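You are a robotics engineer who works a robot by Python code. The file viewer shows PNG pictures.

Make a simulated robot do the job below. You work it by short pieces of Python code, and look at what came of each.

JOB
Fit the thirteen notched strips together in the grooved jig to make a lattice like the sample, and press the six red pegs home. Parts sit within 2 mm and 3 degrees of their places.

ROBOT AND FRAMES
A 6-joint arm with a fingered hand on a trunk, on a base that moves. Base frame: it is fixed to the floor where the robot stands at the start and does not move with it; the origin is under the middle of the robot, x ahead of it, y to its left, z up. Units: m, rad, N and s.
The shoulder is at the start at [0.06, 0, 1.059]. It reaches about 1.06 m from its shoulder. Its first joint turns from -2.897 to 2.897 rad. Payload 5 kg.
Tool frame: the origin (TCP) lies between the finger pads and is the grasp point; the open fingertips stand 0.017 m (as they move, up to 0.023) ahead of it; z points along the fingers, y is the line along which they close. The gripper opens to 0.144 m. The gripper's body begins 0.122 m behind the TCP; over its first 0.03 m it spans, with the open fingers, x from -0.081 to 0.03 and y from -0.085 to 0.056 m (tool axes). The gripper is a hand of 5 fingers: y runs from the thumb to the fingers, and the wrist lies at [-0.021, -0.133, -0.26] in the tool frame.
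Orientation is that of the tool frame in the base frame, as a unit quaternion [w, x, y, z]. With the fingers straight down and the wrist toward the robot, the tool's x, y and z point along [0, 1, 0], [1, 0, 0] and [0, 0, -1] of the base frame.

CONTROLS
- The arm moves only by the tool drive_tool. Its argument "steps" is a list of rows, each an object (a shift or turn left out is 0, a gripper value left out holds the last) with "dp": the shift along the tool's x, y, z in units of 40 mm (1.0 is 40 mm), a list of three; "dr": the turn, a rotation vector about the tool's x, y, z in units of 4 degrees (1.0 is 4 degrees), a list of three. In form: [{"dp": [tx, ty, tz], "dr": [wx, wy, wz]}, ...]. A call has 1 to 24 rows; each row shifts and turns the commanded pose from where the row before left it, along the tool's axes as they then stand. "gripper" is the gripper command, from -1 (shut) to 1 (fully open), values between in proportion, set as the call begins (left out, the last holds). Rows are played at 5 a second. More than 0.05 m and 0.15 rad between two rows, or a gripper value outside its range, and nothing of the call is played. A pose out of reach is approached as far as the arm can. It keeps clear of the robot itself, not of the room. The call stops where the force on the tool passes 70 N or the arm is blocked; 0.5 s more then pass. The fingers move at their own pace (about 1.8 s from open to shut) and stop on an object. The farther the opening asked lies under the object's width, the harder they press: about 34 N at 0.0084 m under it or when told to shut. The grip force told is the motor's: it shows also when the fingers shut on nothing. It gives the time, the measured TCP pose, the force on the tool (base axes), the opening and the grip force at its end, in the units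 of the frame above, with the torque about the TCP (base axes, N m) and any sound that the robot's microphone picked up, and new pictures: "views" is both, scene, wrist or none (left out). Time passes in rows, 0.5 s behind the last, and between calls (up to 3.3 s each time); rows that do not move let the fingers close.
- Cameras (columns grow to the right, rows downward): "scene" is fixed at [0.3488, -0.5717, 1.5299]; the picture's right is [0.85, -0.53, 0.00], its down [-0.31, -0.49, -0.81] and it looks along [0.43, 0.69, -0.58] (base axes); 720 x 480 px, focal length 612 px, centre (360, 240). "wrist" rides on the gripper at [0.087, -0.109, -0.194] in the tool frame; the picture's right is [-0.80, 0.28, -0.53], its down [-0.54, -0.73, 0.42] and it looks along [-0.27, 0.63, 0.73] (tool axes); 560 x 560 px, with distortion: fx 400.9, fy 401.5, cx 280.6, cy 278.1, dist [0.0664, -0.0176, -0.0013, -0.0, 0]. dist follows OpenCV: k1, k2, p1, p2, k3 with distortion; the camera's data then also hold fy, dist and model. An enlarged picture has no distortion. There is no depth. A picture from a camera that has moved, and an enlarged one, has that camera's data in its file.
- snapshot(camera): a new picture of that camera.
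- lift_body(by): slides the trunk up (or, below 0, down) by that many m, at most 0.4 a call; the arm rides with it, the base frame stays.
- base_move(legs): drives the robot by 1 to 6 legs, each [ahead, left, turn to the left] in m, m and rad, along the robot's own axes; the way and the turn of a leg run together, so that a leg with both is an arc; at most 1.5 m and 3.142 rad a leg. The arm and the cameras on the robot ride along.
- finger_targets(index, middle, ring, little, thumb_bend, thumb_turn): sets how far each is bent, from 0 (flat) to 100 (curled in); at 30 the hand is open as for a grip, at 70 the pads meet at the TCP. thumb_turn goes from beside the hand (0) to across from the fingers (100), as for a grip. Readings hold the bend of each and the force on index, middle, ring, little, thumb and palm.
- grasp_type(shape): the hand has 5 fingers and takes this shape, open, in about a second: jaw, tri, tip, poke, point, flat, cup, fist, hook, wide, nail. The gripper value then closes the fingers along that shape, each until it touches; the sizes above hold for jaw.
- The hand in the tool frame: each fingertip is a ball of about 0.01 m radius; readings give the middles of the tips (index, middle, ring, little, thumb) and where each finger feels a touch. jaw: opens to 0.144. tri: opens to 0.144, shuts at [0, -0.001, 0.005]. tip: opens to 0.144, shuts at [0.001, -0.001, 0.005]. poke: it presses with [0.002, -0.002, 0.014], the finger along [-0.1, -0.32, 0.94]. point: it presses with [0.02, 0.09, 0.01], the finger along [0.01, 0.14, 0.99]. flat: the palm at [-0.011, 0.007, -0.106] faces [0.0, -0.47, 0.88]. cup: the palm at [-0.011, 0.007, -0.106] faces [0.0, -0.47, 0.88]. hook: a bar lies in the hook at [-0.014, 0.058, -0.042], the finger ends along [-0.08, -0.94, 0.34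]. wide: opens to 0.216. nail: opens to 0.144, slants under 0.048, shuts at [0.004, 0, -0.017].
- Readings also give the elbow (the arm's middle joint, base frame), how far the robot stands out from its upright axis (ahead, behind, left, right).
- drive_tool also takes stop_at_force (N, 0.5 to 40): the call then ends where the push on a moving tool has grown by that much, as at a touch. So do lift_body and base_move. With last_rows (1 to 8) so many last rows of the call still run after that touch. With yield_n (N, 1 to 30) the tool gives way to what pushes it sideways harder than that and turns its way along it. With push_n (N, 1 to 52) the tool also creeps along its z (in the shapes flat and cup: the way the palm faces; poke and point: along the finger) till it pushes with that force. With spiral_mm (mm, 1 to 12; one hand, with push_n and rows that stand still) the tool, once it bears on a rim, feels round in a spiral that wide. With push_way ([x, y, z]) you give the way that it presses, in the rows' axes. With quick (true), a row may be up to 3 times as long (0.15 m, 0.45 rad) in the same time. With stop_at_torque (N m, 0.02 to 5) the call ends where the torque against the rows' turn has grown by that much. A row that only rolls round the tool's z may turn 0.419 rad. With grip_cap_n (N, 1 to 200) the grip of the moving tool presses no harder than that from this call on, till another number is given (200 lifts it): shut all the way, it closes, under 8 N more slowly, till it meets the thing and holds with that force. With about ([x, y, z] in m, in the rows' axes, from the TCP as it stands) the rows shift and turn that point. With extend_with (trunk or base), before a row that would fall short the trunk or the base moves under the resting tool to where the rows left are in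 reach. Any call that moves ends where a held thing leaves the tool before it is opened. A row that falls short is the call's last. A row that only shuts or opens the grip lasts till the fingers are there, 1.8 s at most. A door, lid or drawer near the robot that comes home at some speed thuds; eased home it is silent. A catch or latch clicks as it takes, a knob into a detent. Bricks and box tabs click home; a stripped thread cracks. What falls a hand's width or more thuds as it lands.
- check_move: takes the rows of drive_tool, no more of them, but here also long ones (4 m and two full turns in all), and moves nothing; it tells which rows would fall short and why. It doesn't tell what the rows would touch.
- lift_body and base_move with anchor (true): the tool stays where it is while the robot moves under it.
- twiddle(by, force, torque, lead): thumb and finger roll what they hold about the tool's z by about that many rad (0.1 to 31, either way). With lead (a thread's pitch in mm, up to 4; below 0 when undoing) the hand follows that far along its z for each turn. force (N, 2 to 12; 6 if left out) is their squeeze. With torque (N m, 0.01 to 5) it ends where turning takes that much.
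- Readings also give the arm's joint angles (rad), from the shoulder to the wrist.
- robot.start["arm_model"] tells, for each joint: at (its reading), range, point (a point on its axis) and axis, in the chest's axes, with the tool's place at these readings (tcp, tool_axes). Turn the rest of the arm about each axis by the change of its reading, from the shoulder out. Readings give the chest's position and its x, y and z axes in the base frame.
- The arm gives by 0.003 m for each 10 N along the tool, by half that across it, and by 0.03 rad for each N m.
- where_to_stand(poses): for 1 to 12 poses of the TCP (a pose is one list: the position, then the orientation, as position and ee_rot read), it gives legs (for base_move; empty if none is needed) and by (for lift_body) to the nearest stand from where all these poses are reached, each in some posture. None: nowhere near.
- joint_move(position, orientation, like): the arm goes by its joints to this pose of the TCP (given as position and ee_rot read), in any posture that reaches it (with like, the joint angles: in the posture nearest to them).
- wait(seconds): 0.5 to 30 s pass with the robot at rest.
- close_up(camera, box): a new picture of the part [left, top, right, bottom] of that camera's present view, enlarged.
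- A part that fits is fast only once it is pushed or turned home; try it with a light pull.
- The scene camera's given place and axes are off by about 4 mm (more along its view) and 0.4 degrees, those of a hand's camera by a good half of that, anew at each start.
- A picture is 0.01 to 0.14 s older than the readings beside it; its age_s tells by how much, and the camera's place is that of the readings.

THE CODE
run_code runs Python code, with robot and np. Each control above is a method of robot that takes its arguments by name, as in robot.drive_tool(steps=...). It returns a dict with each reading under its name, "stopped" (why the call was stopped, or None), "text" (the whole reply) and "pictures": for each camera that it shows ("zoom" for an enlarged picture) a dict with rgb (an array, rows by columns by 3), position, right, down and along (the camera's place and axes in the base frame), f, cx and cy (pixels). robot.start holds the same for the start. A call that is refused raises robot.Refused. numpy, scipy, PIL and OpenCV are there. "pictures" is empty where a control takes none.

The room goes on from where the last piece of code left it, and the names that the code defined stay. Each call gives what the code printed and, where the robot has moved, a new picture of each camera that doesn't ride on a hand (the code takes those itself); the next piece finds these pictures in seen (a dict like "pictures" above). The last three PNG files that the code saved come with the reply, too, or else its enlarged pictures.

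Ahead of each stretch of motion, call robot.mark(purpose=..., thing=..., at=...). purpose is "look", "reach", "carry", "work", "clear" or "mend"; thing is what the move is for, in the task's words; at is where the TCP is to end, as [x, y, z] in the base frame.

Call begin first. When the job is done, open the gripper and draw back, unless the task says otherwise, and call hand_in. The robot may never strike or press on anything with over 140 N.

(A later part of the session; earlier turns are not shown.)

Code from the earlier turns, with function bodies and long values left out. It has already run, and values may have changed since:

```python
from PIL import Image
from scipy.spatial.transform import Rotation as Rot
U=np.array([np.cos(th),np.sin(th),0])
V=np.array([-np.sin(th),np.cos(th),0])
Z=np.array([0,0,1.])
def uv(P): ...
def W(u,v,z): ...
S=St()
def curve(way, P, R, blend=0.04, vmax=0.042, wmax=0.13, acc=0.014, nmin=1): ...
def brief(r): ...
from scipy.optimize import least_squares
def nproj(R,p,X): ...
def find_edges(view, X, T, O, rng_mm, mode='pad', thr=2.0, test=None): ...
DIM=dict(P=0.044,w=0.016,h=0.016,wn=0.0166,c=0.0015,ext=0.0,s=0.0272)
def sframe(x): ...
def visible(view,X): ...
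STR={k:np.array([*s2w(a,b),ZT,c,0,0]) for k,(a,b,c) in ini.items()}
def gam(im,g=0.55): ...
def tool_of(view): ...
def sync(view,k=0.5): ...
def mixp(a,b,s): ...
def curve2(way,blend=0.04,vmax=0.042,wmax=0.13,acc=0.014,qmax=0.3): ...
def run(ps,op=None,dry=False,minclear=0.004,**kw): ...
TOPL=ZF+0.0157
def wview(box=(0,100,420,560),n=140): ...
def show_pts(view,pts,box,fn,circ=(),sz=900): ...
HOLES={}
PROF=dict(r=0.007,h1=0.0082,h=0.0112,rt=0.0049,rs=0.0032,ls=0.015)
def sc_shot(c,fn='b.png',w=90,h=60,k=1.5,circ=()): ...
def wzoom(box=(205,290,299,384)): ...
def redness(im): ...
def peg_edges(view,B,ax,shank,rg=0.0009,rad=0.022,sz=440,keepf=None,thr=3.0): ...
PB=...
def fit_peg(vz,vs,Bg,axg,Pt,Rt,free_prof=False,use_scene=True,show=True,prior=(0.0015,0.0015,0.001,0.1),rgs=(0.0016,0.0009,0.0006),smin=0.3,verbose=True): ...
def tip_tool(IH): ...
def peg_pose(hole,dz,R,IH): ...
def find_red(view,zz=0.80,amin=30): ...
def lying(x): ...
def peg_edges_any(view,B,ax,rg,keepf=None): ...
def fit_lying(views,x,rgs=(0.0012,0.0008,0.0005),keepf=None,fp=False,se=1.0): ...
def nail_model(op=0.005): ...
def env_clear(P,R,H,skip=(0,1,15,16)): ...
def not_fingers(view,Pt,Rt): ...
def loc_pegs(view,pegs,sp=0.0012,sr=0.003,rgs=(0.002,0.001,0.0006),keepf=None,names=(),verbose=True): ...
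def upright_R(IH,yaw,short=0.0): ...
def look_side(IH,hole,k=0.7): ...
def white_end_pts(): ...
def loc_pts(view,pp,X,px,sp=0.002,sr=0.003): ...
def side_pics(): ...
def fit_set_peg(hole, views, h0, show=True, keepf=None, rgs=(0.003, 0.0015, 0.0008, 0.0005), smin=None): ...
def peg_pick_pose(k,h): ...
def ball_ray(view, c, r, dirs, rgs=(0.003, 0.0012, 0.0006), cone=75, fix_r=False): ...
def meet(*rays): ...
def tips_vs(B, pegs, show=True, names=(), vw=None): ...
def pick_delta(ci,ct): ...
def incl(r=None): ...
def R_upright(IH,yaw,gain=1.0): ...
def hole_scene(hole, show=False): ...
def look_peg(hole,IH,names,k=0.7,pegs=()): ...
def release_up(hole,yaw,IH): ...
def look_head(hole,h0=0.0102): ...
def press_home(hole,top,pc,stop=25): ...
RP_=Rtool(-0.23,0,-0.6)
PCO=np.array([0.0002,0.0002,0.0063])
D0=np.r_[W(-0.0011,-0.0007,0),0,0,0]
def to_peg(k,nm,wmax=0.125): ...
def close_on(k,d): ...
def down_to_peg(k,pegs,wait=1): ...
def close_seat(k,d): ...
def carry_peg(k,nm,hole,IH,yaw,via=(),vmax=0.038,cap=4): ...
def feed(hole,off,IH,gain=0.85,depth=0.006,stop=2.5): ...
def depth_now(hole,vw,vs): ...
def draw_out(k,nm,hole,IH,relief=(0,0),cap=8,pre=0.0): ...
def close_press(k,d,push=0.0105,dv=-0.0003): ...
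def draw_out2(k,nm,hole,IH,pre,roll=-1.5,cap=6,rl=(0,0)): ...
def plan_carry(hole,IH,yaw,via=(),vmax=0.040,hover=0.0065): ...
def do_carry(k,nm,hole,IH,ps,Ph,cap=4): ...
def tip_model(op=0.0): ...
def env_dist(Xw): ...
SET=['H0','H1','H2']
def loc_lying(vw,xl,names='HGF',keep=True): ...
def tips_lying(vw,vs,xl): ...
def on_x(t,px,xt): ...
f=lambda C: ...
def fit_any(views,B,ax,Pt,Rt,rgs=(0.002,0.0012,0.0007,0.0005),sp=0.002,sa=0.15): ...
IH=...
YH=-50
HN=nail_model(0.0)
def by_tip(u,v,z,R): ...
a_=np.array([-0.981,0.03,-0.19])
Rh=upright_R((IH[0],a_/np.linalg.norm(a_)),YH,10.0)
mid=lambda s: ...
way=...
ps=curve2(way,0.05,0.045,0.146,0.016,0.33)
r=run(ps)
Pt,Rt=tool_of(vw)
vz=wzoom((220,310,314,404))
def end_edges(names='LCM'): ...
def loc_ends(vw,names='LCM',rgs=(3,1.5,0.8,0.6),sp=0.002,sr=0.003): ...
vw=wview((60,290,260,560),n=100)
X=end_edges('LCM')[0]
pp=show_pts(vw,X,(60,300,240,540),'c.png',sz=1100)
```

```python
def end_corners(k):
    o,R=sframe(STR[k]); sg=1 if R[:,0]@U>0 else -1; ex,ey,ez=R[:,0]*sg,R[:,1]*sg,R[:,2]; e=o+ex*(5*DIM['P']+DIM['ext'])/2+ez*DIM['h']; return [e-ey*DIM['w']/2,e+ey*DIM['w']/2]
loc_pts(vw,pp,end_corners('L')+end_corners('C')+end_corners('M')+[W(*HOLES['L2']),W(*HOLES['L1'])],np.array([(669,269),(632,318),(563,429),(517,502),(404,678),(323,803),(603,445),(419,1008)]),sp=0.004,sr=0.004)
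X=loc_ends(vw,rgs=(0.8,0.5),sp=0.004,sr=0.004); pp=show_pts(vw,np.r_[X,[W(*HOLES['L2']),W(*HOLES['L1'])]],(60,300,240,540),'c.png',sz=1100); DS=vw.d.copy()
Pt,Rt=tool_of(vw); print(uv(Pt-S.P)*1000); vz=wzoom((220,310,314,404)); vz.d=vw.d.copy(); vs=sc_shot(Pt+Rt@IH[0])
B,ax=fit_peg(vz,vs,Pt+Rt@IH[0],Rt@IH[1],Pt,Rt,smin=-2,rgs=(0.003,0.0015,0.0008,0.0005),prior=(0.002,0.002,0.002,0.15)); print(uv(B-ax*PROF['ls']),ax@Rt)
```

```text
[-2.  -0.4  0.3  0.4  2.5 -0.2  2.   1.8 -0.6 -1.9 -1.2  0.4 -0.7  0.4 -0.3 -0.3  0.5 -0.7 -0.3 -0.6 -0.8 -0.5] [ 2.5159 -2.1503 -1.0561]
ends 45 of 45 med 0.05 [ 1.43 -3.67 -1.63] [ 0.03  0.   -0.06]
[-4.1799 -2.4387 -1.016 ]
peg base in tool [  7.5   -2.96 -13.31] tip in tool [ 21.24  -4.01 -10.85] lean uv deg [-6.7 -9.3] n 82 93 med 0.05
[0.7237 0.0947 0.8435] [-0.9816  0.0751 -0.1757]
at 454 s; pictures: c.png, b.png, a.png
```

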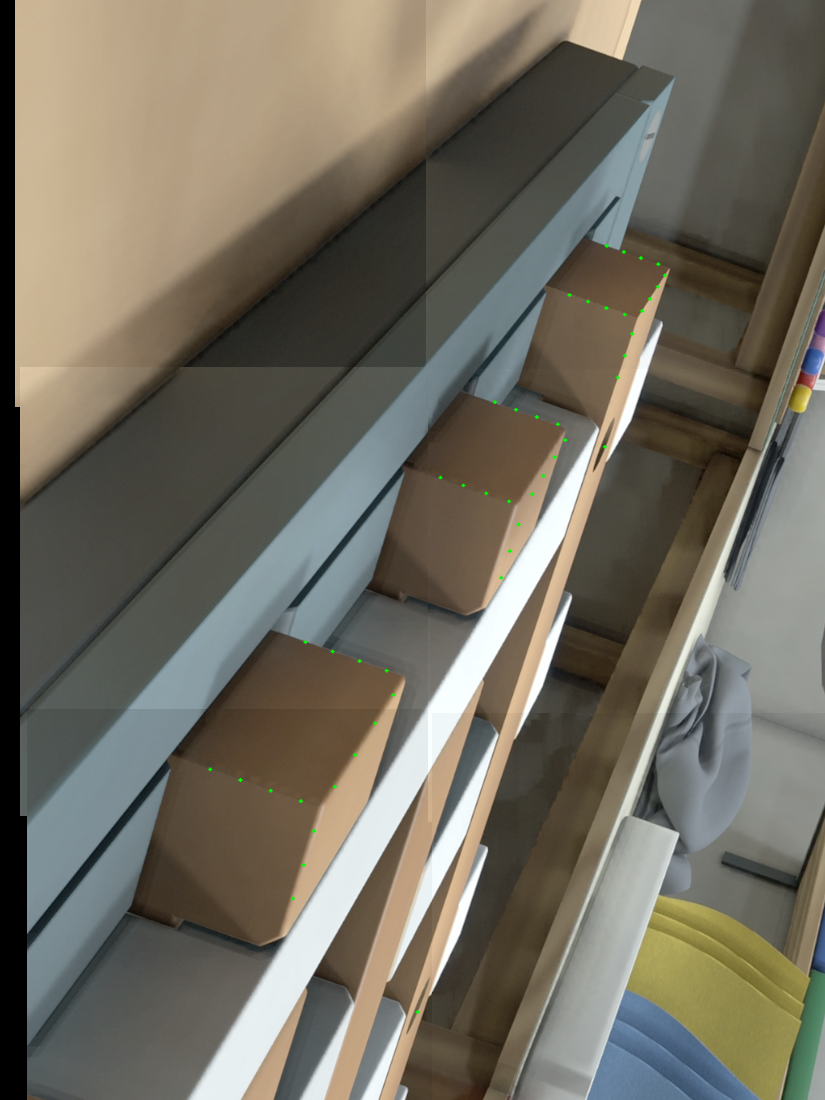

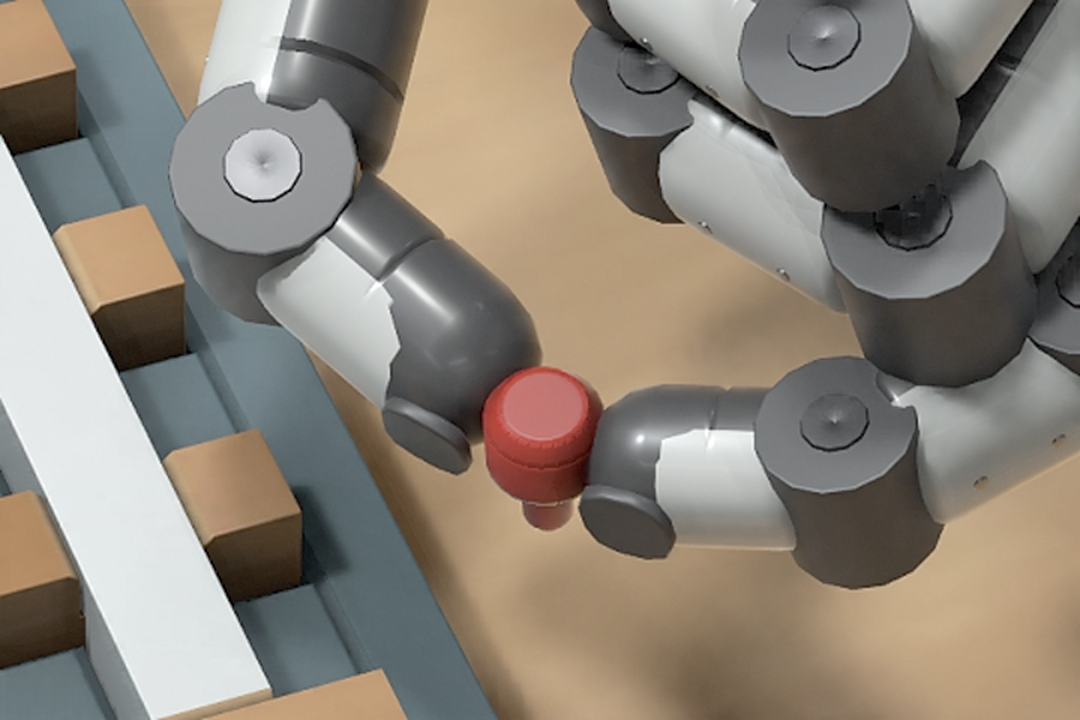

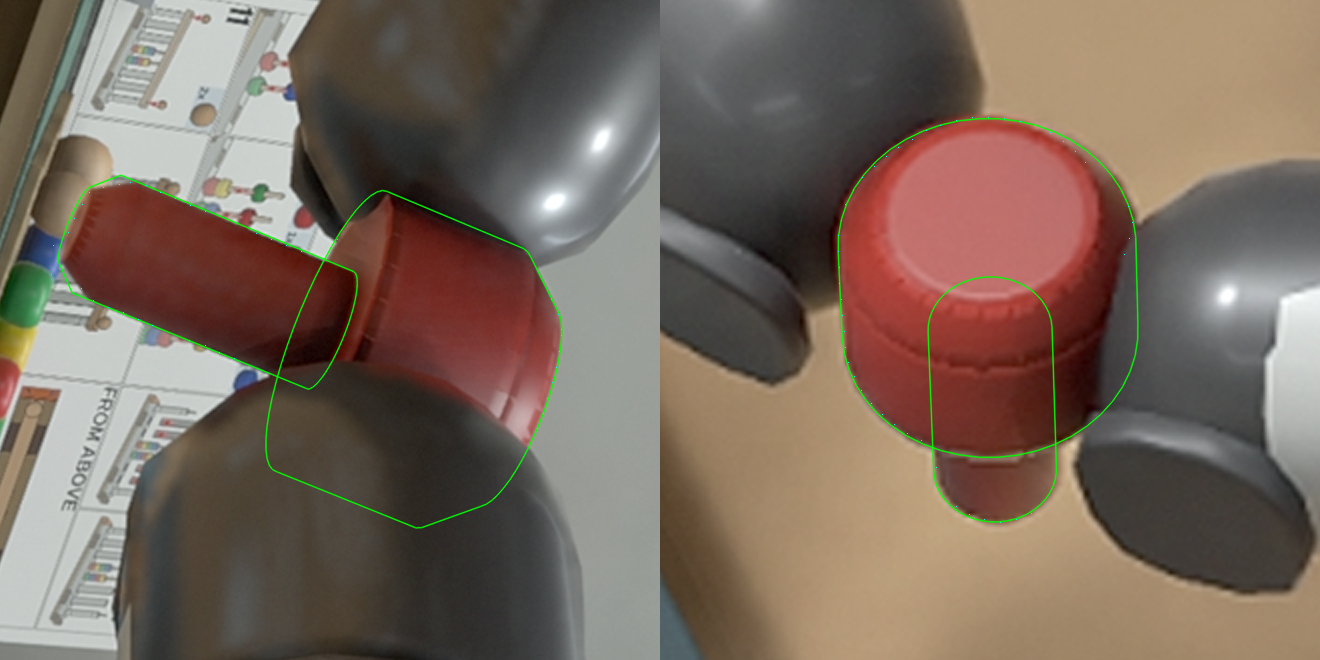

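```python
sync(vw,0.85); IH=((B-Pt)@Rt,ax@Rt)
Rh2=S.R@Rot.from_euler('y',-0.8,degrees=True).as_matrix(); print('lean',np.degrees(uv(Rh2@IH[1]))[:2].round(1))
P,R=peg_pose('L2',-0.0045,Rh2,IH); print('cam',uv(P+R@[0.087,-0.109,-0.194]).round(3),[(i,round(float(env_dist(np.array([P+R@HN[i,:3]]))[0]-HN[i,3]),4)) for i in (0,4,9,15,19,24,29,-2,-1)])
Ph,_=peg_pose('L2',0.004,Rh2,IH)
ps=curve2([(Ph+0.010*Z+0.003*U,Rh2),(Ph,Rh2)],0.008,0.02,0.1,0.007,0.3)
r=run(ps+[ps[-1]]); print(r.get('touch'),r['finger forces'],incl())
def look_side2(IH,hole,k=0.7,box=(150,270,290,480),d0=None):
    vw=wview((90,250,290,560),n=100); vw.d=DS.copy() if d0 is None else d0.copy(); X=loc_ends(vw,rgs=(1.5,0.8,0.5),sp=0.004,sr=0.004); sync(vw,k); Pt,Rt=tool_of(vw)
    pp=show_pts(vw,np.r_[X,[W(*HOLES[hole])]],box,'c.png',sz=1100); vz=wzoom((220,310,314,404)); vz.d=vw.d.copy()
    vs=sc_shot(Pt+Rt@IH[0],circ=[(W(*HOLES[hole]),0.0005)])
    B,ax=fit_peg(vz,vs,Pt+Rt@IH[0],Rt@IH[1],Pt,Rt,smin=-2,rgs=(0.0015,0.0008,0.0005),prior=(0.0015,0.0015,0.0015,0.1)); off=uv(B-ax*PROF['ls'])-HOLES[hole]; print('tip off hole mm',(off*1000).round(2))
    return ((B-Pt)@Rt,ax@Rt),off,vw,vs
IH,off,vw,vs=look_side2(IH,'L2')
```

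```text
vision-cmd mm [-4.18 -2.44 -1.02] deg [ 0.27 -0.03 -0.35]
lean [-6.  -8.6]
cam [0.763 0.294 0.816] [(0, 0.0045), (4, 0.006), (9, 0.028), (15, 0.0042), (19, 0.0027), (24, 0.0132), (29, 0.0193), (-2, 0.0041), (-1, 0.0039)]
6 rows {'q': array([ 0.21,  0.74,  1.48, -1.85,  1.89,  0.3 ]), 'err': 0.0, 'q5': 1.89, 'lim': 0.91, 'step': 0.08} sample 0.1463 every row is in reach
t 455.6 uvz [0.6691 0.0785 0.845 ] err mm [-0.3  3.5  3.6] rot err deg [-0.03  0.02 -0.22] F [0.4 0.3 1.2] T [-0.01  0.01  0.  ] open 0.007 grip 3.1 stop None []
[[0.0047, 0.0051, -0.0137], None, None, None, [0.0029, -0.0087, -0.0135]] [3.6, 0.1, 0.0, 0.0, 3.3, 0.0] [(12.0, 2.0, 7.8), (27.0, -8.0, 9.4)]
ends 22 of 45 med 0.12 [ 1.65 -0.78 -1.4 ] [0.12 0.02 0.03]
vision-cmd mm [ 2.83  1.6  -0.11] deg [ 0.28  0.17 -0.09]
peg base in tool [  6.71  -2.5  -12.15] tip in tool [20.26 -2.55 -8.62] lean uv deg [-5.1 -2.9] n 77 26 med 0.05
tip off hole mm [ 1.86 -1.01  4.1 ]
at 456 s; pictures: scene, c.png, b.png, a.png
```

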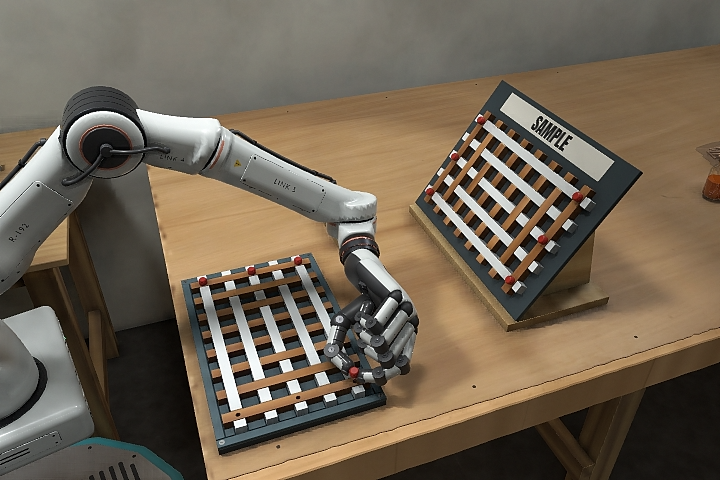

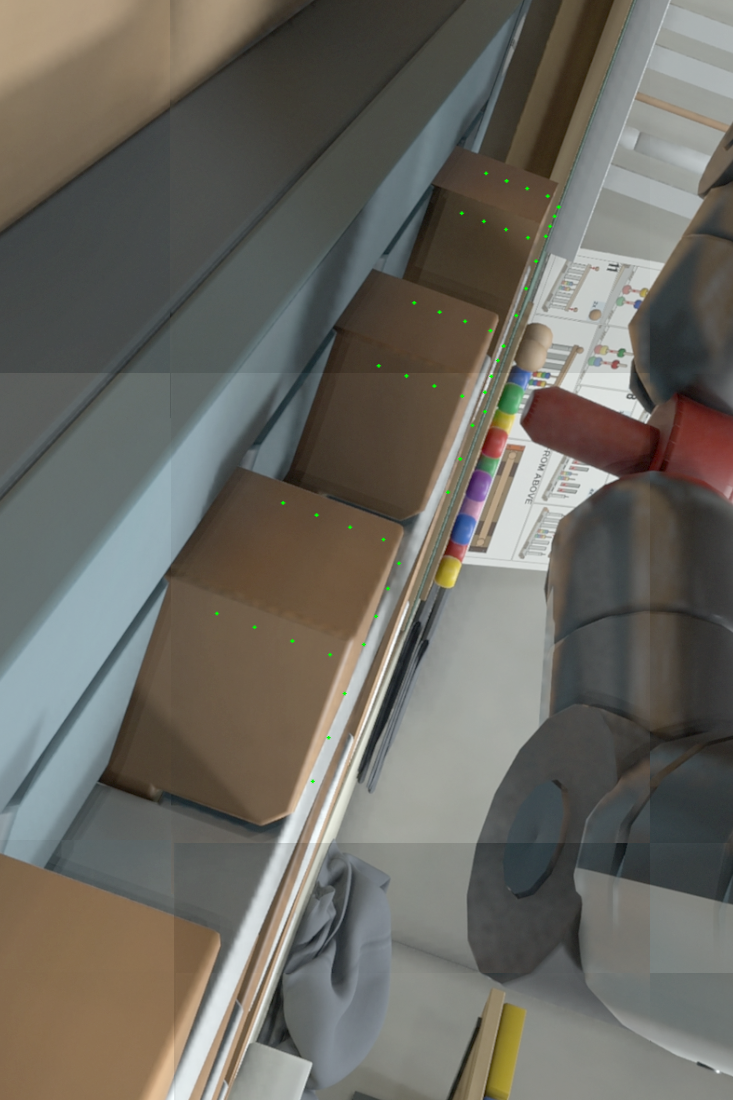

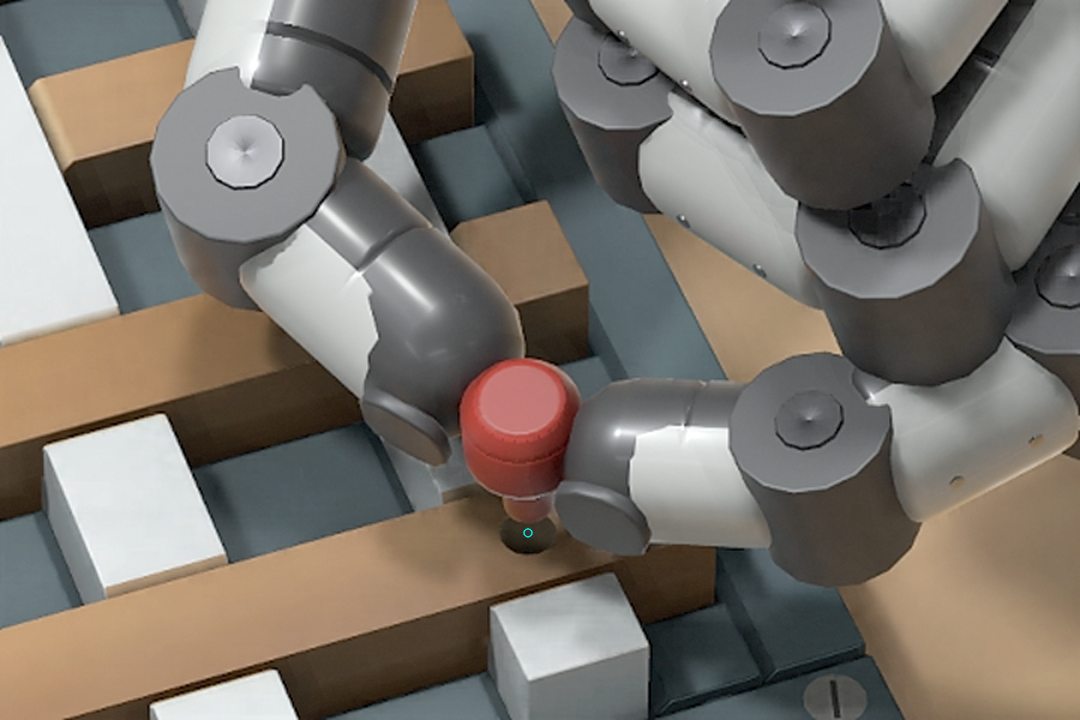

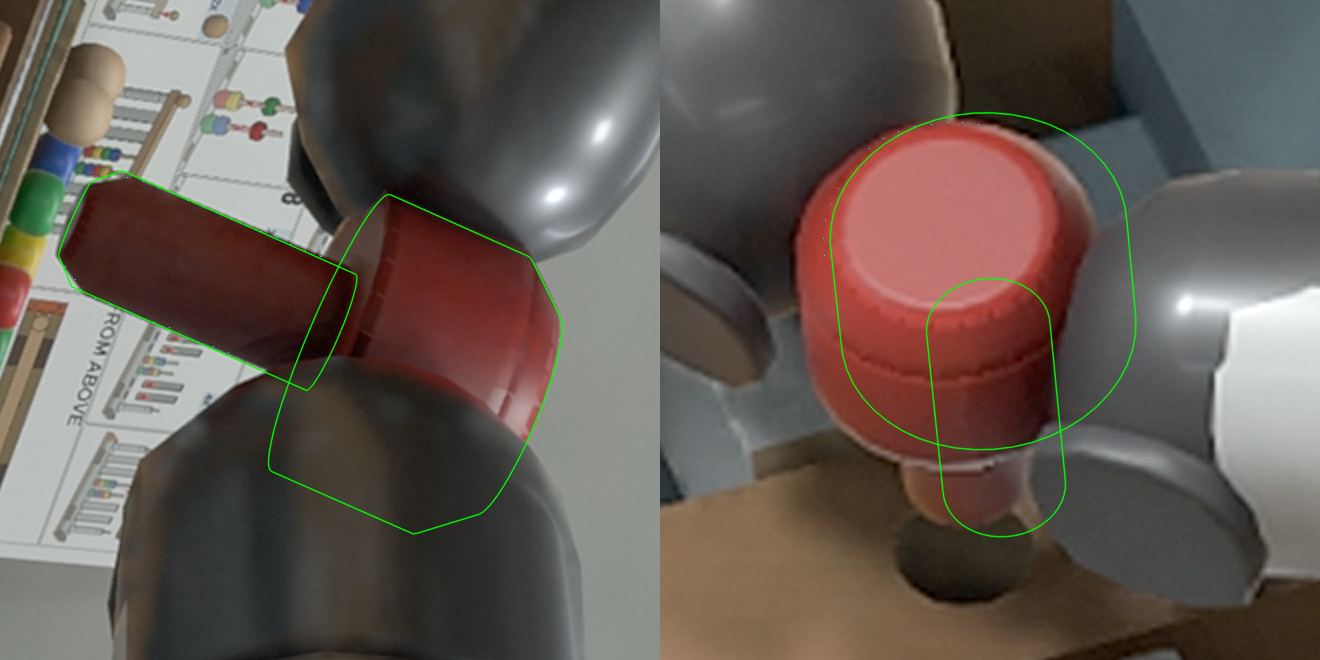

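```python
pp=show_pts(vw,[],(150,270,290,480),'c.png',sz=1100)
loc_pts(vw,pp,end_corners('L')+end_corners('C')+end_corners('M')+end_corners('B')[:1],np.array([(557,183),(535,221),(497,317),(466,381),(403,529),(351,641),(219,936)]),sp=0.004,sr=0.003)
X=loc_ends(vw,names='LCMB',rgs=(0.6,0.4),sp=0.004,sr=0.003); pp=show_pts(vw,np.r_[X,[W(*HOLES['L2'])]],(150,270,290,480),'c.png',sz=1100); DS=vw.d.copy()
sync(vw,0.8); Pt,Rt=tool_of(vw); vz=wzoom((220,310,314,404)); vz.d=vw.d.copy()
IH0=(np.array([7.5,-2.96,-13.31])/1000,np.array([-0.9816,0.0751,-0.1757]))
B,ax=fit_peg(vz,vs,Pt+Rt@IH0[0],Rt@IH0[1],Pt,Rt,smin=-2,rgs=(0.002,0.0012,0.0008,0.0005),prior=(0.0015,0.0015,0.0015,0.06)); off=uv(B-ax*PROF['ls'])-HOLES['L2']; print('tip off hole mm',(off*1000).round(2)); IH=((B-Pt)@Rt,ax@Rt)
```

```text
[-2.1  0.2 -0.3  1.9  1.3  0.2  3.7  0.8 -1.5 -2.1 -0.1 -1.1 -0.6  0.8  0.5  0.1 -0.3 -1.7  0.4 -1.8] [ 1.87    0.6272 -1.369 ]
ends 54 of 60 med 0.06 [ 0.62 -0.02 -1.08] [-0.06  0.01 -0.1 ]
vision-cmd mm [-0.65  1.49  0.94] deg [-0.09  0.05 -0.15]
peg base in tool [  6.14  -1.54 -10.67] tip in tool [19.87 -2.29 -8.06] lean uv deg [-6.3 -7.4] n 77 77 med 0.03
tip off hole mm [ 0.05 -0.69  5.22]
at 456 s; pictures: c.png, a.png
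```

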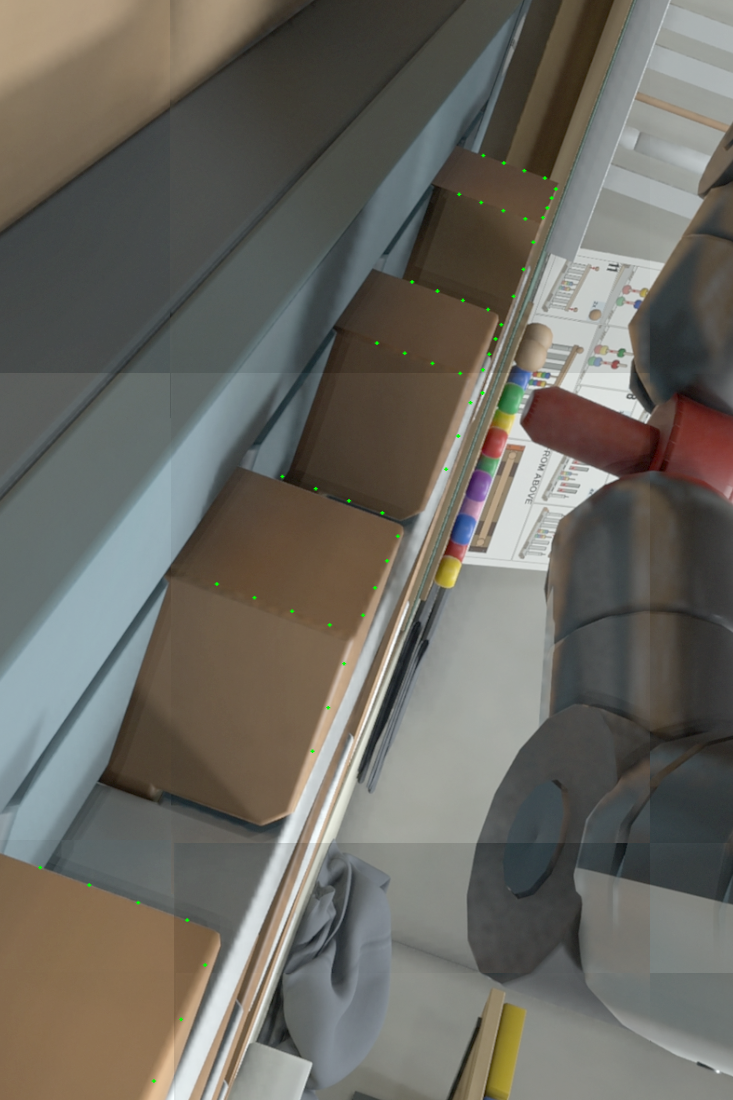

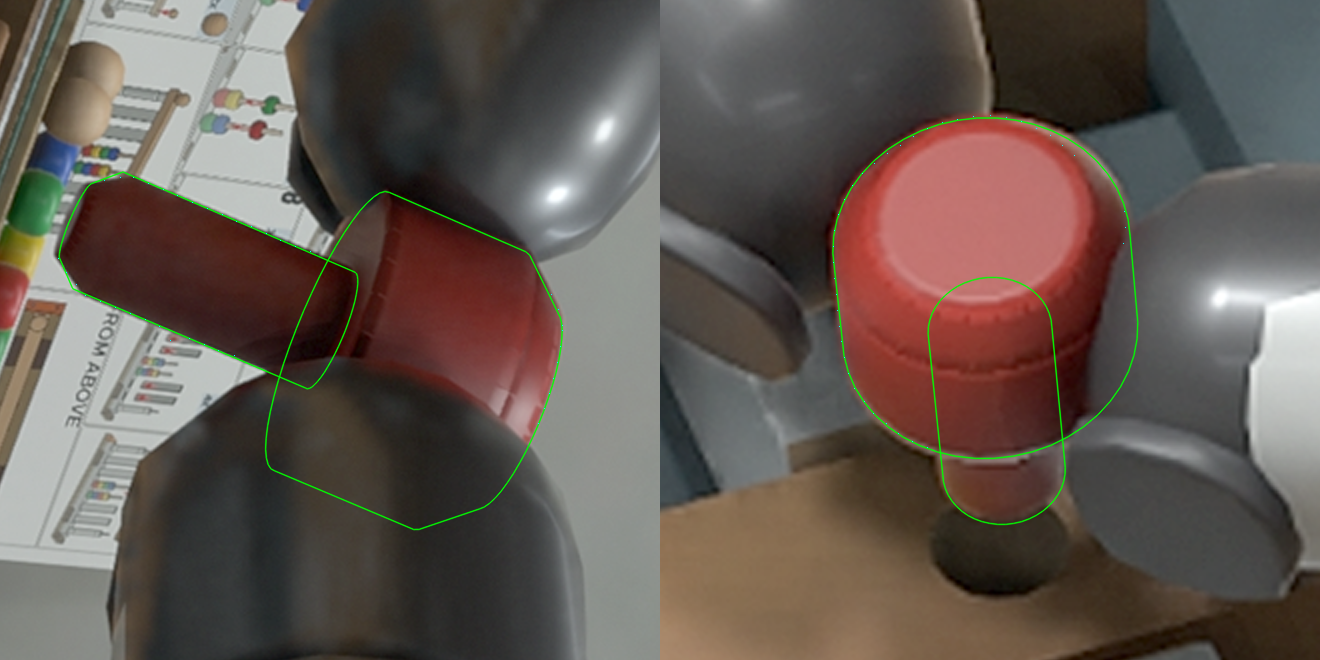

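```python
Ps=S.P.copy(); dd=W(0.00017,0.0009,0); tot=0.0052+0.0055; n=9
ps=[(Ps+dd*min(1,k/1.5)-Z*tot*k/n,S.R) for k in range(1,n+1)]
robot.mark(purpose='work',thing='the red peg into its hole',at=[float(c) for c in ps[-1][0]])
r=run(ps,stop_at_force=2.0); print(r.get('touch'),r['finger forces'],incl(),uv(S.P-Ps)*1000)
vw=wview((150,270,300,480),n=80); vw.d=DS.copy(); pp=show_pts(vw,[],(170,300,290,420),'c.png',sz=900); vs=sc_shot(W(*HOLES['L2'])+0.01*Z,circ=[(W(*HOLES['L2']),0.0005)])
```

```text
9 rows {'q': array([ 0.2 ,  0.76,  1.47, -1.85,  1.89,  0.31]), 'err': 0.0, 'q5': 1.89, 'lim': 0.96, 'step': 0.01} sample 0.1733 every row is in reach
t 457.8 uvz [0.672  0.0799 0.8351] err mm [1.  1.6 0. ] rot err deg [-0.11 -0.01 -0.13] F [ 0.6 -0.4  0.9] T [ 0.01 -0.01  0.  ] open 0.0076 grip 3.2 stop stopped in row 8: the force on the tool changed by as much as was asked; the commanded pose now lies on the row's line, as far along as the tool got []
[[0.0039, 0.0052, -0.0141], None, None, None, [0.003, -0.0079, -0.0149]] [3.1, 0.0, 0.0, 0.0, 3.1, 0.0] [(10.0, -12.0, 8.1), (18.0, -3.0, 8.8)] [ 0.17    0.9    -6.9291]
at 458 s; pictures: scene, c.png, b.png
```

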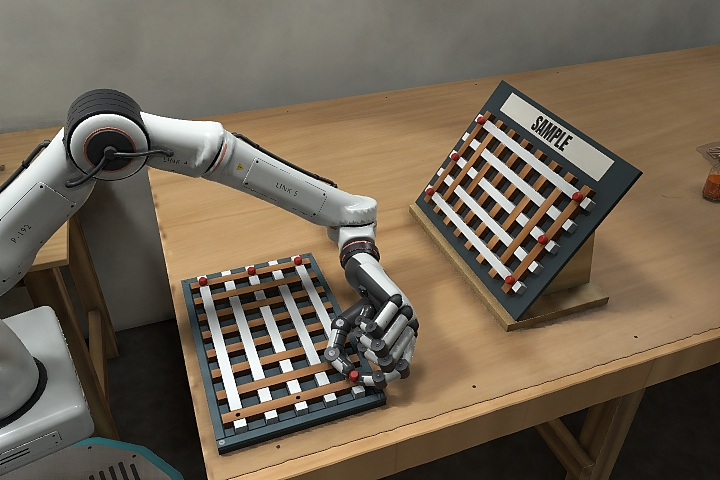

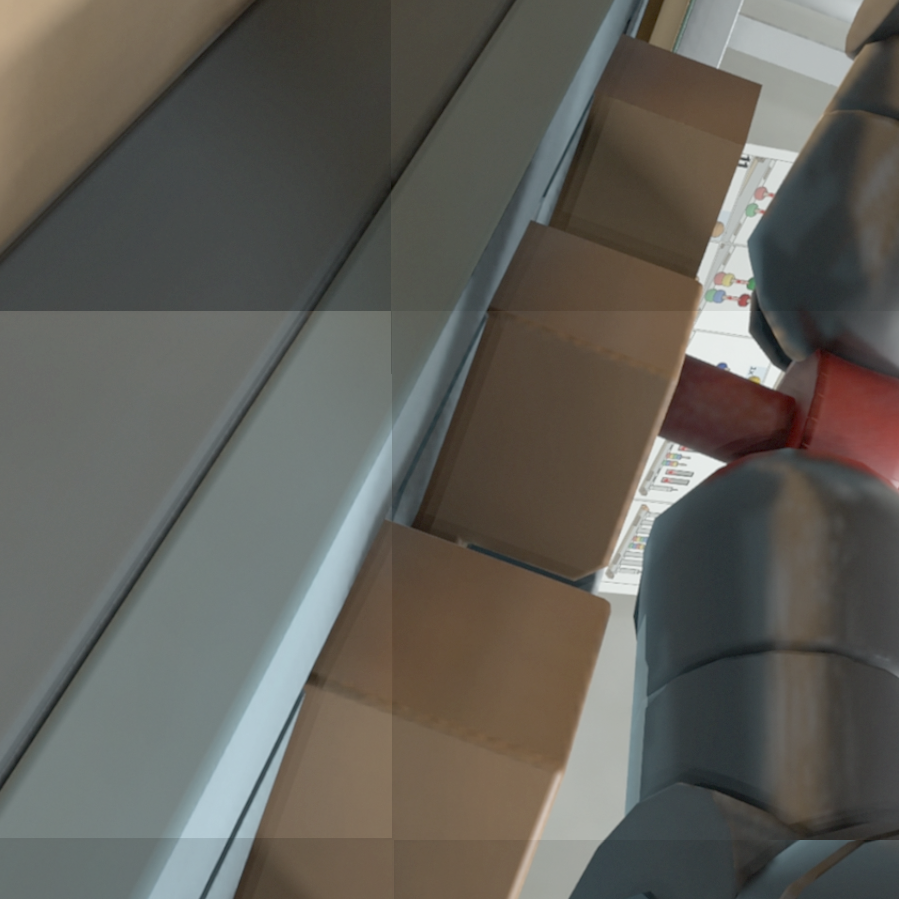

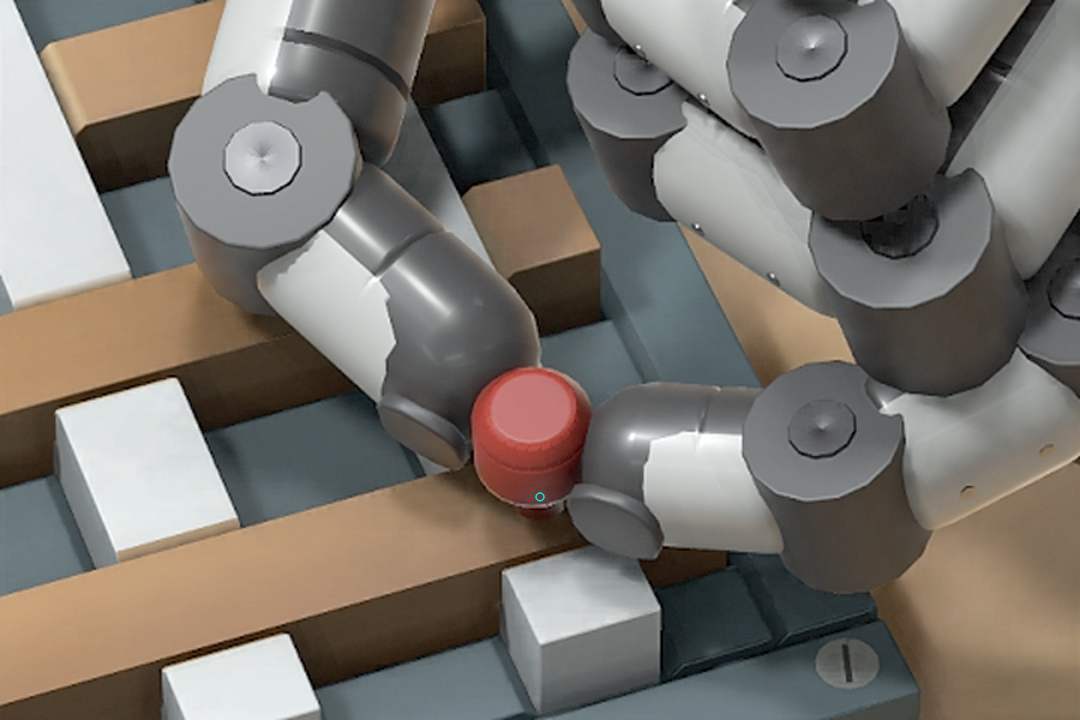

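```python
Bs,axs=fit_set_peg('L2',[vs],0.0100,rgs=(0.003,0.0015,0.0008,0.0005)); print('depth',PROF['ls']-(Bs[2]-TOPL))
```

```text
L2 head above lattice mm 8.05 lean [-4.1 -1.5] shift [-0.27  0.05] [94]
depth 0.005977832172621255
at 458 s; pictures: a.png
```

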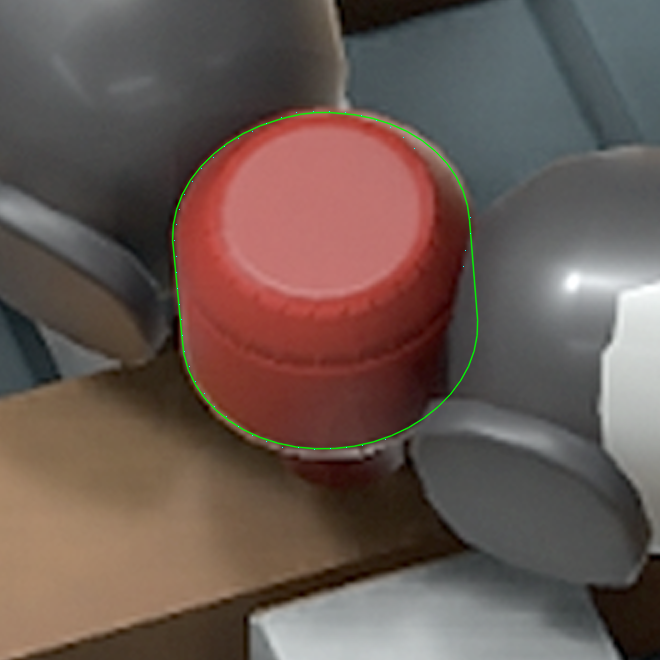

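```python
Hc=W(*HOLES['L2']); top=Hc+W(-0.0014,-0.0021,0.0201); Rq=S.R
# bookkeeping: the peg's base as seen, against where the hand carries it
e=Hc+W(-0.0007,-0.001,0.0098)-(S.P+S.R@np.array([0.0066,-0.002,-0.0118])); print(uv(e)*1000); S.P=S.P+e
fi_=np.array([0.003,0.0215,-0.0157]); Pc=top+0.0095*Z-Rq@fi_; Ph=Pc+0.0035*Z; print(uv(Ph-S.P)*1000)
ps=[(S.P,S.R)]*2+curve([(np.r_[S.P[:2],Ph[2]+0.002],Rq),(Ph+0.002*Z,Rq),(Ph,Rq)],S.P,S.R,blend=0.004,vmax=0.012,acc=0.005)
print([env_clear(P,R,nail_model(0.007),skip=())[0] for P,R in ps])
robot.mark(purpose='reach',thing='the head of the red peg',at=[float(c) for c in Pc])
r=run(ps+[ps[-1]],op=0.025); print(r.get('touch'),r['fingertips'][0]); ft=np.array(r['fingertips'])
vw=wview((90,250,300,560),n=100); vw.d=DS.copy(); pp=show_pts(vw,end_edges('LCM')[0],(110,270,310,500),'c.png',sz=1100); vs=sc_shot(Hc+0.018*Z,circ=[(S.P+S.R@ft[0],0.0098)])
```

```text
[-0.177  -0.2542 -2.0528]
[-17.4764  15.3626  18.0127]
[0.0029, 0.0029, 0.006, 0.0137, 0.0228, 0.0229, 0.0229, 0.0209]
9 rows {'q': array([ 0.18,  0.69,  1.54, -1.85,  1.92,  0.3 ]), 'err': 0.0, 'q5': 1.89, 'lim': 0.94, 'step': 0.04} sample 0.1741 every row is in reach
t 460.7 uvz [0.653  0.0958 0.8532] err mm [-0.4  2.5  2.1] rot err deg [-0.04 -0.07  0.14] F [0.3 0.5 1.1] T [ 0.01 -0.02  0.01] open 0.0257 grip 0.1 stop None []
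None [0.0037, 0.0229, -0.0154]
at 461 s; pictures: scene, c.png, b.png
```

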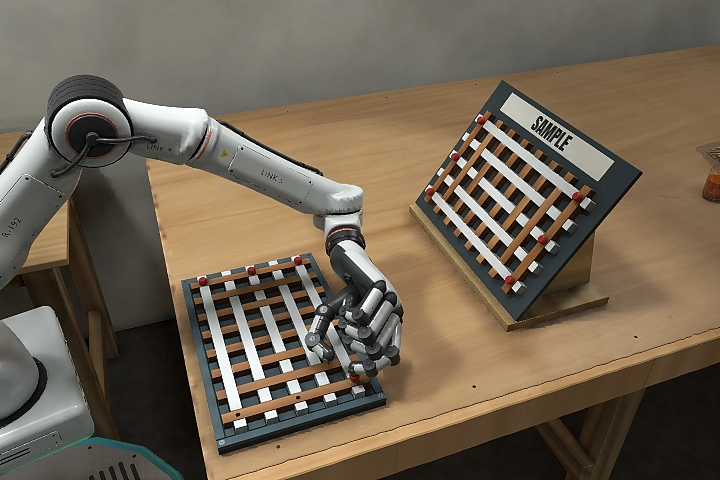

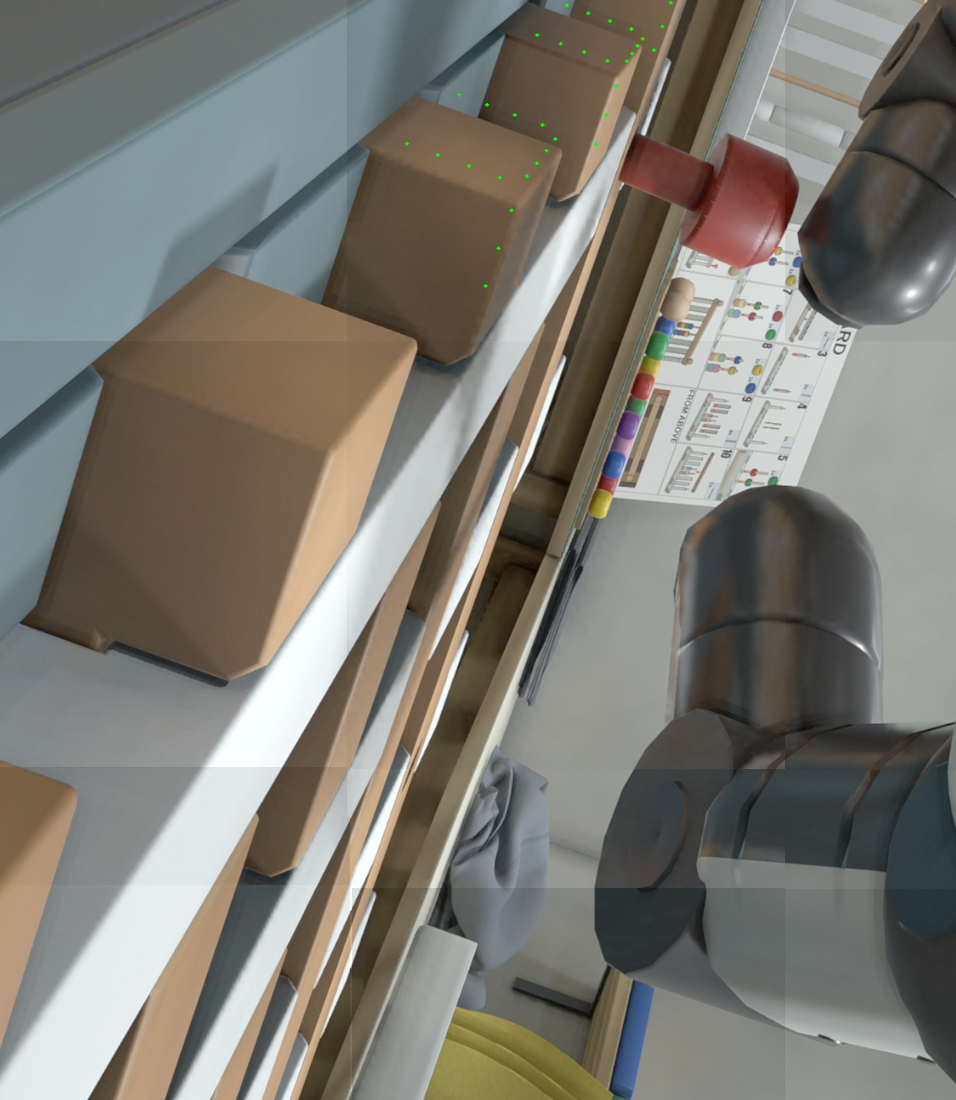

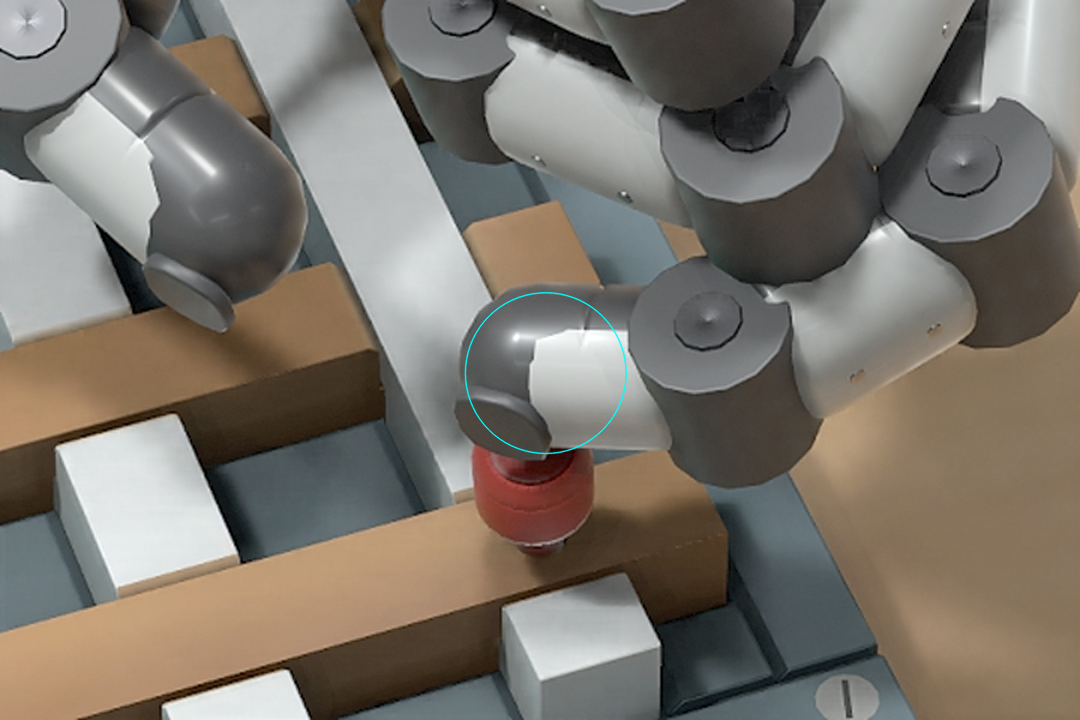

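```python
Ps=S.P.copy(); ps=[(Ps+W(-0.0008,-0.0008,0)*min(1,k/2)-0.0016*k*Z,S.R) for k in range(1,17)]
robot.mark(purpose='work',thing='the red peg, pressed home',at=[float(c) for c in Ps-0.013*Z])
r=run(ps,stop_at_force=25); print(r['text']); print(uv(S.P-Ps)*1000)
vw=wview((90,250,300,460),n=100); vw.d=DS.copy(); pp=show_pts(vw,[],(170,270,310,420),'c.png',sz=900); vs=sc_shot(Hc+0.012*Z)
```

```text
16 rows {'q': array([ 0.18,  0.72,  1.55, -1.84,  1.9 ,  0.36]), 'err': 0.0, 'q5': 1.9, 'lim': 0.94, 'step': 0.01} sample 0.1882 every row is in reach
t 464.7 uvz [0.6579 0.0935 0.837 ] err mm [5.3 1.  0. ] rot err deg [-0.9  -1.96  0.29] F [-0.8  1.2  5.5] T [ 0.01 -0.15  0.01] open 0.0241 grip 0.1 stop stopped in row 16: the force on the tool changed by as much as was asked; the commanded pose now lies on the row's line, as far along as the tool got ['heard: snap']
clock: 464.7
position: [0.6661, -0.0363, 0.837]
ee_rot: [0.164, 0.803, 0.19, -0.541]
contact_force: [-0.6, 1.3, 5.5]
torque: [-0.02, -0.15, 0.01]
opening: 0.0241
grasp_force: 0.1
shape: nail
bend: [72.0, 93.0, 95.0, 96.0, 48.0, 100.0]
finger forces: [6.0, 0.1, 0.0, 0.0, 0.0, 0.0]
fingertips: [[0.0024, 0.0225, -0.0147], [-0.0134, -0.0059, -0.0668], [-0.0355, -0.0098, -0.0779], [-0.053, -0.0121, -0.0884], [0.0026, -0.0241, -0.0181]]
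touch: [[0.0099, 0.0225, -0.013], -, -, -, -]
joint angles: [0.173, 0.703, 0.0, 1.55, -1.85, 1.904, 0.374]
elbow: [0.4656, 0.2566, 1.1736]
joints allow a turn about the tool's z of: [0.873, -2.094]
trunk travel left (down, up): [-0.338, 0.252]
robot x, y, heading: [0.1493, 0.3004, 0.011]
stands out: [0.714, 0.319, 0.319, 0.387]
chest position: [0.1491, 0.2977, 0.9282]
chest axes: [[1.0, 0.0096, -0.0011], [-0.0096, 1.0, -0.0002], [0.0011, 0.0002, 1.0]]
heard: snap
stopped in row 16: the force on the tool changed by as much as was asked; the commanded pose now lies on the row's line, as far along as the tool got
[ -0.8   -0.8  -14.06]
at 465 s; pictures: scene, c.png, b.png
```

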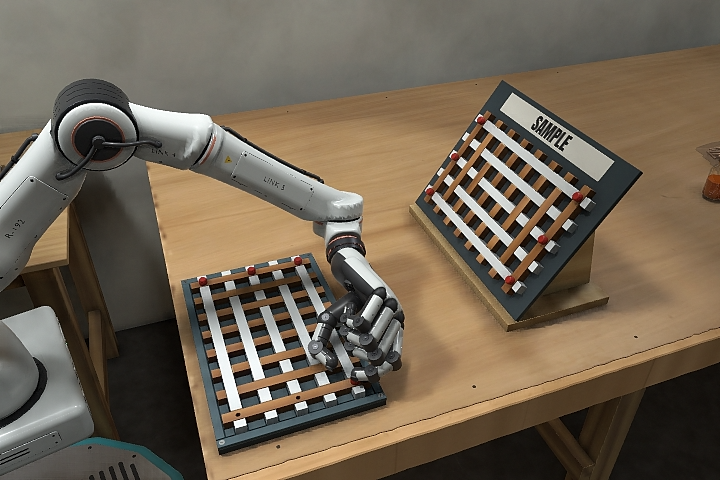

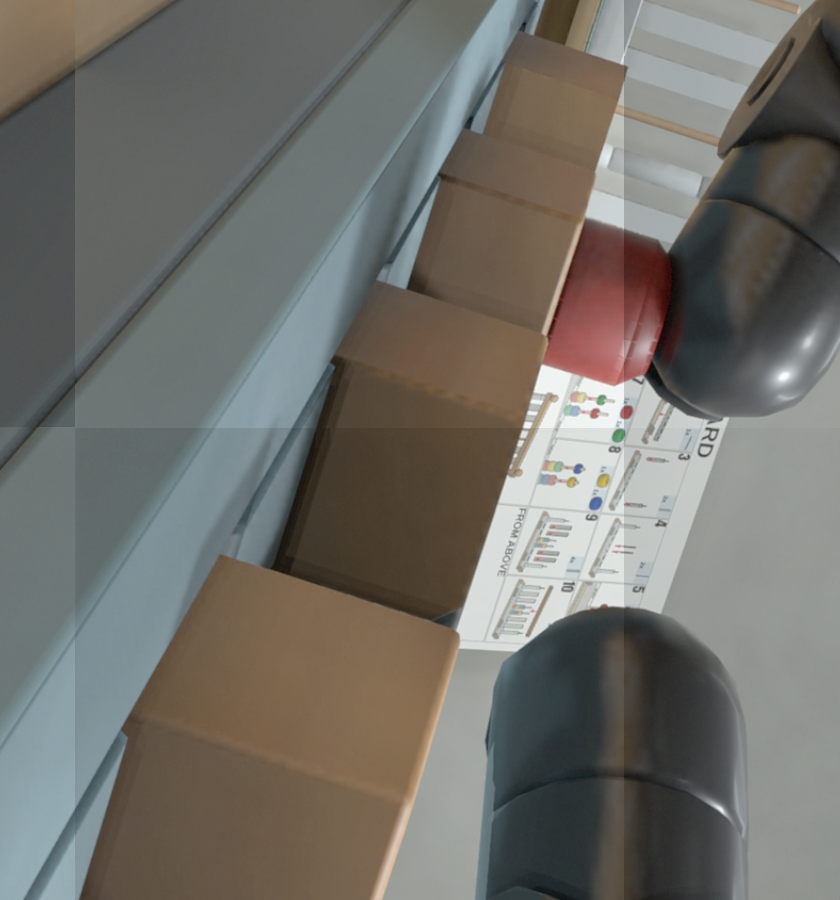

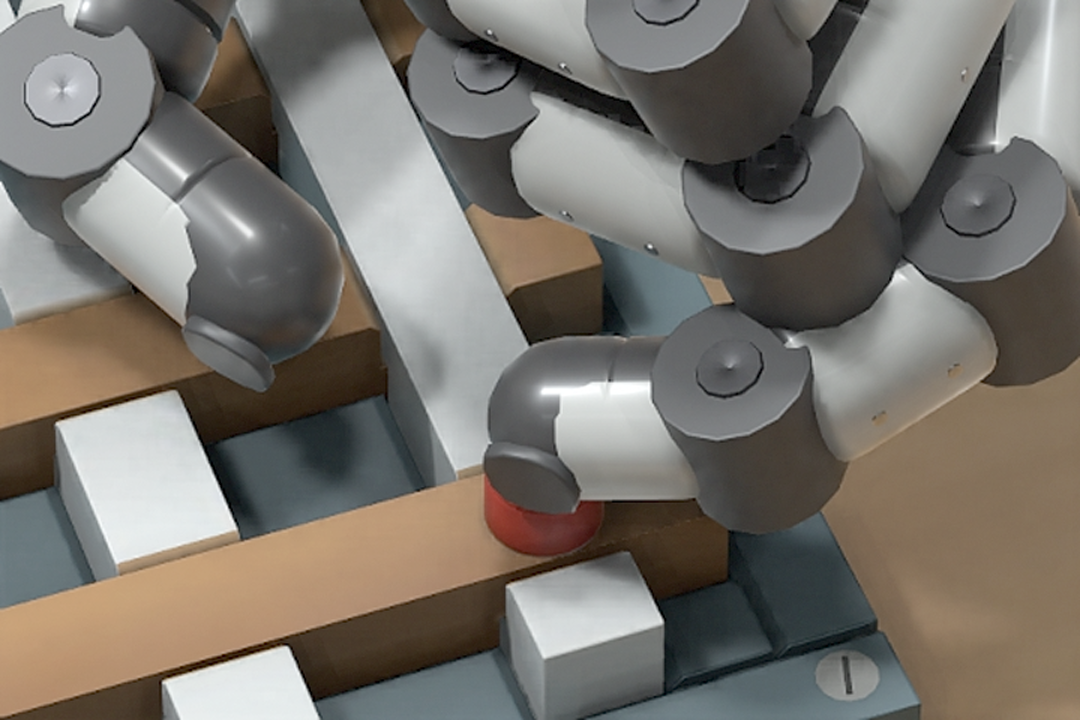

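```python
SET.append('L2'); k=4; RP2=RP_@Rot.from_euler('x',-0.8,degrees=True).as_matrix()
Pg=PB[k]+0.0098*Z-RP2@PCO; Ph=Pg+0.026*Z; mid=lambda s:mixp((S.P,S.R),(Ph,RP2),s)[1]
ps=curve2([(S.P+0.030*Z+0.006*V,mid(0.02)),(W(0.745,0.33,0.895),mid(0.6)),(Ph+0.012*Z-0.02*V,RP2),(Ph,RP2)],0.03,0.044,0.13,0.012,0.3)
print([env_clear(P,R,nail_model(0.007),skip=())[0] for P,R in ps])
robot.mark(purpose='reach',thing='the fifth red peg',at=[float(c) for c in Pg])
r=run(ps); r=robot.grasp_type(shape='tip'); S.r=r; brief(r)
vw=wview((0,140,420,560)); vw.d=D0.copy(); loc_pegs(vw,[4,5],rgs=(0.004,0.003,0.0015,0.0008,0.0006),keepf=not_fingers(vw,*tool_of(vw))); sync(vw,1.0)
pp=show_pts(vw,[PB[4]+0.0103*Z,PB[5]+0.0103*Z,PB[3],PB[2]],(100,220,400,500),'c.png',sz=800)
v=sc_shot(W(*HOLES['L2']),'s.png'); fit_set_peg('L2',[v],0.0)
```

```text
[0.0055, 0.0236, 0.0362, 0.0472, 0.0536, 0.0622, 0.0688, 0.075, 0.0814, 0.0757, 0.0767, 0.0719, 0.0691, 0.0663, 0.0635, 0.053, 0.0444, 0.0404]
18 rows {'q': array([-0.28,  0.42,  1.54, -0.7 ,  0.74,  0.63]), 'err': 0.0, 'q5': 0.74, 'lim': 0.96, 'step': 0.11} sample 0.149 every row is in reach
t 469.4 uvz [0.796  0.6288 0.8572] err mm [ 1.3  5.4 -0.4] rot err deg [-0.56 -1.26  0.12] F [ 0.3 -0.   0.6] T [-0.02  0.03 -0.03] open 0.0258 grip 0.1 stop None []
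t 470.3 uvz [0.7961 0.6287 0.8571] err mm [ 1.4  5.3 -0.5] rot err deg [-0.56 -1.26  0.12] F [-0.8 -0.6  0.1] T [ 0.01 -0.04 -0.01] open 0.1298 grip 0.0 stop None []
loc pegs [132, 129] {} med 0.04 d [-1.52 -0.83  0.14] [-0.11  0.11 -0.07]
vision-cmd mm [ 0.12  4.51 -1.65] deg [-0.64 -1.09  0.11]
L2 head above lattice mm 0.16 lean [ 0.4 -1. ] shift [ 0.39 -0.22] [130]
at 486 s; pictures: scene, c.png, s.png, a.png
```

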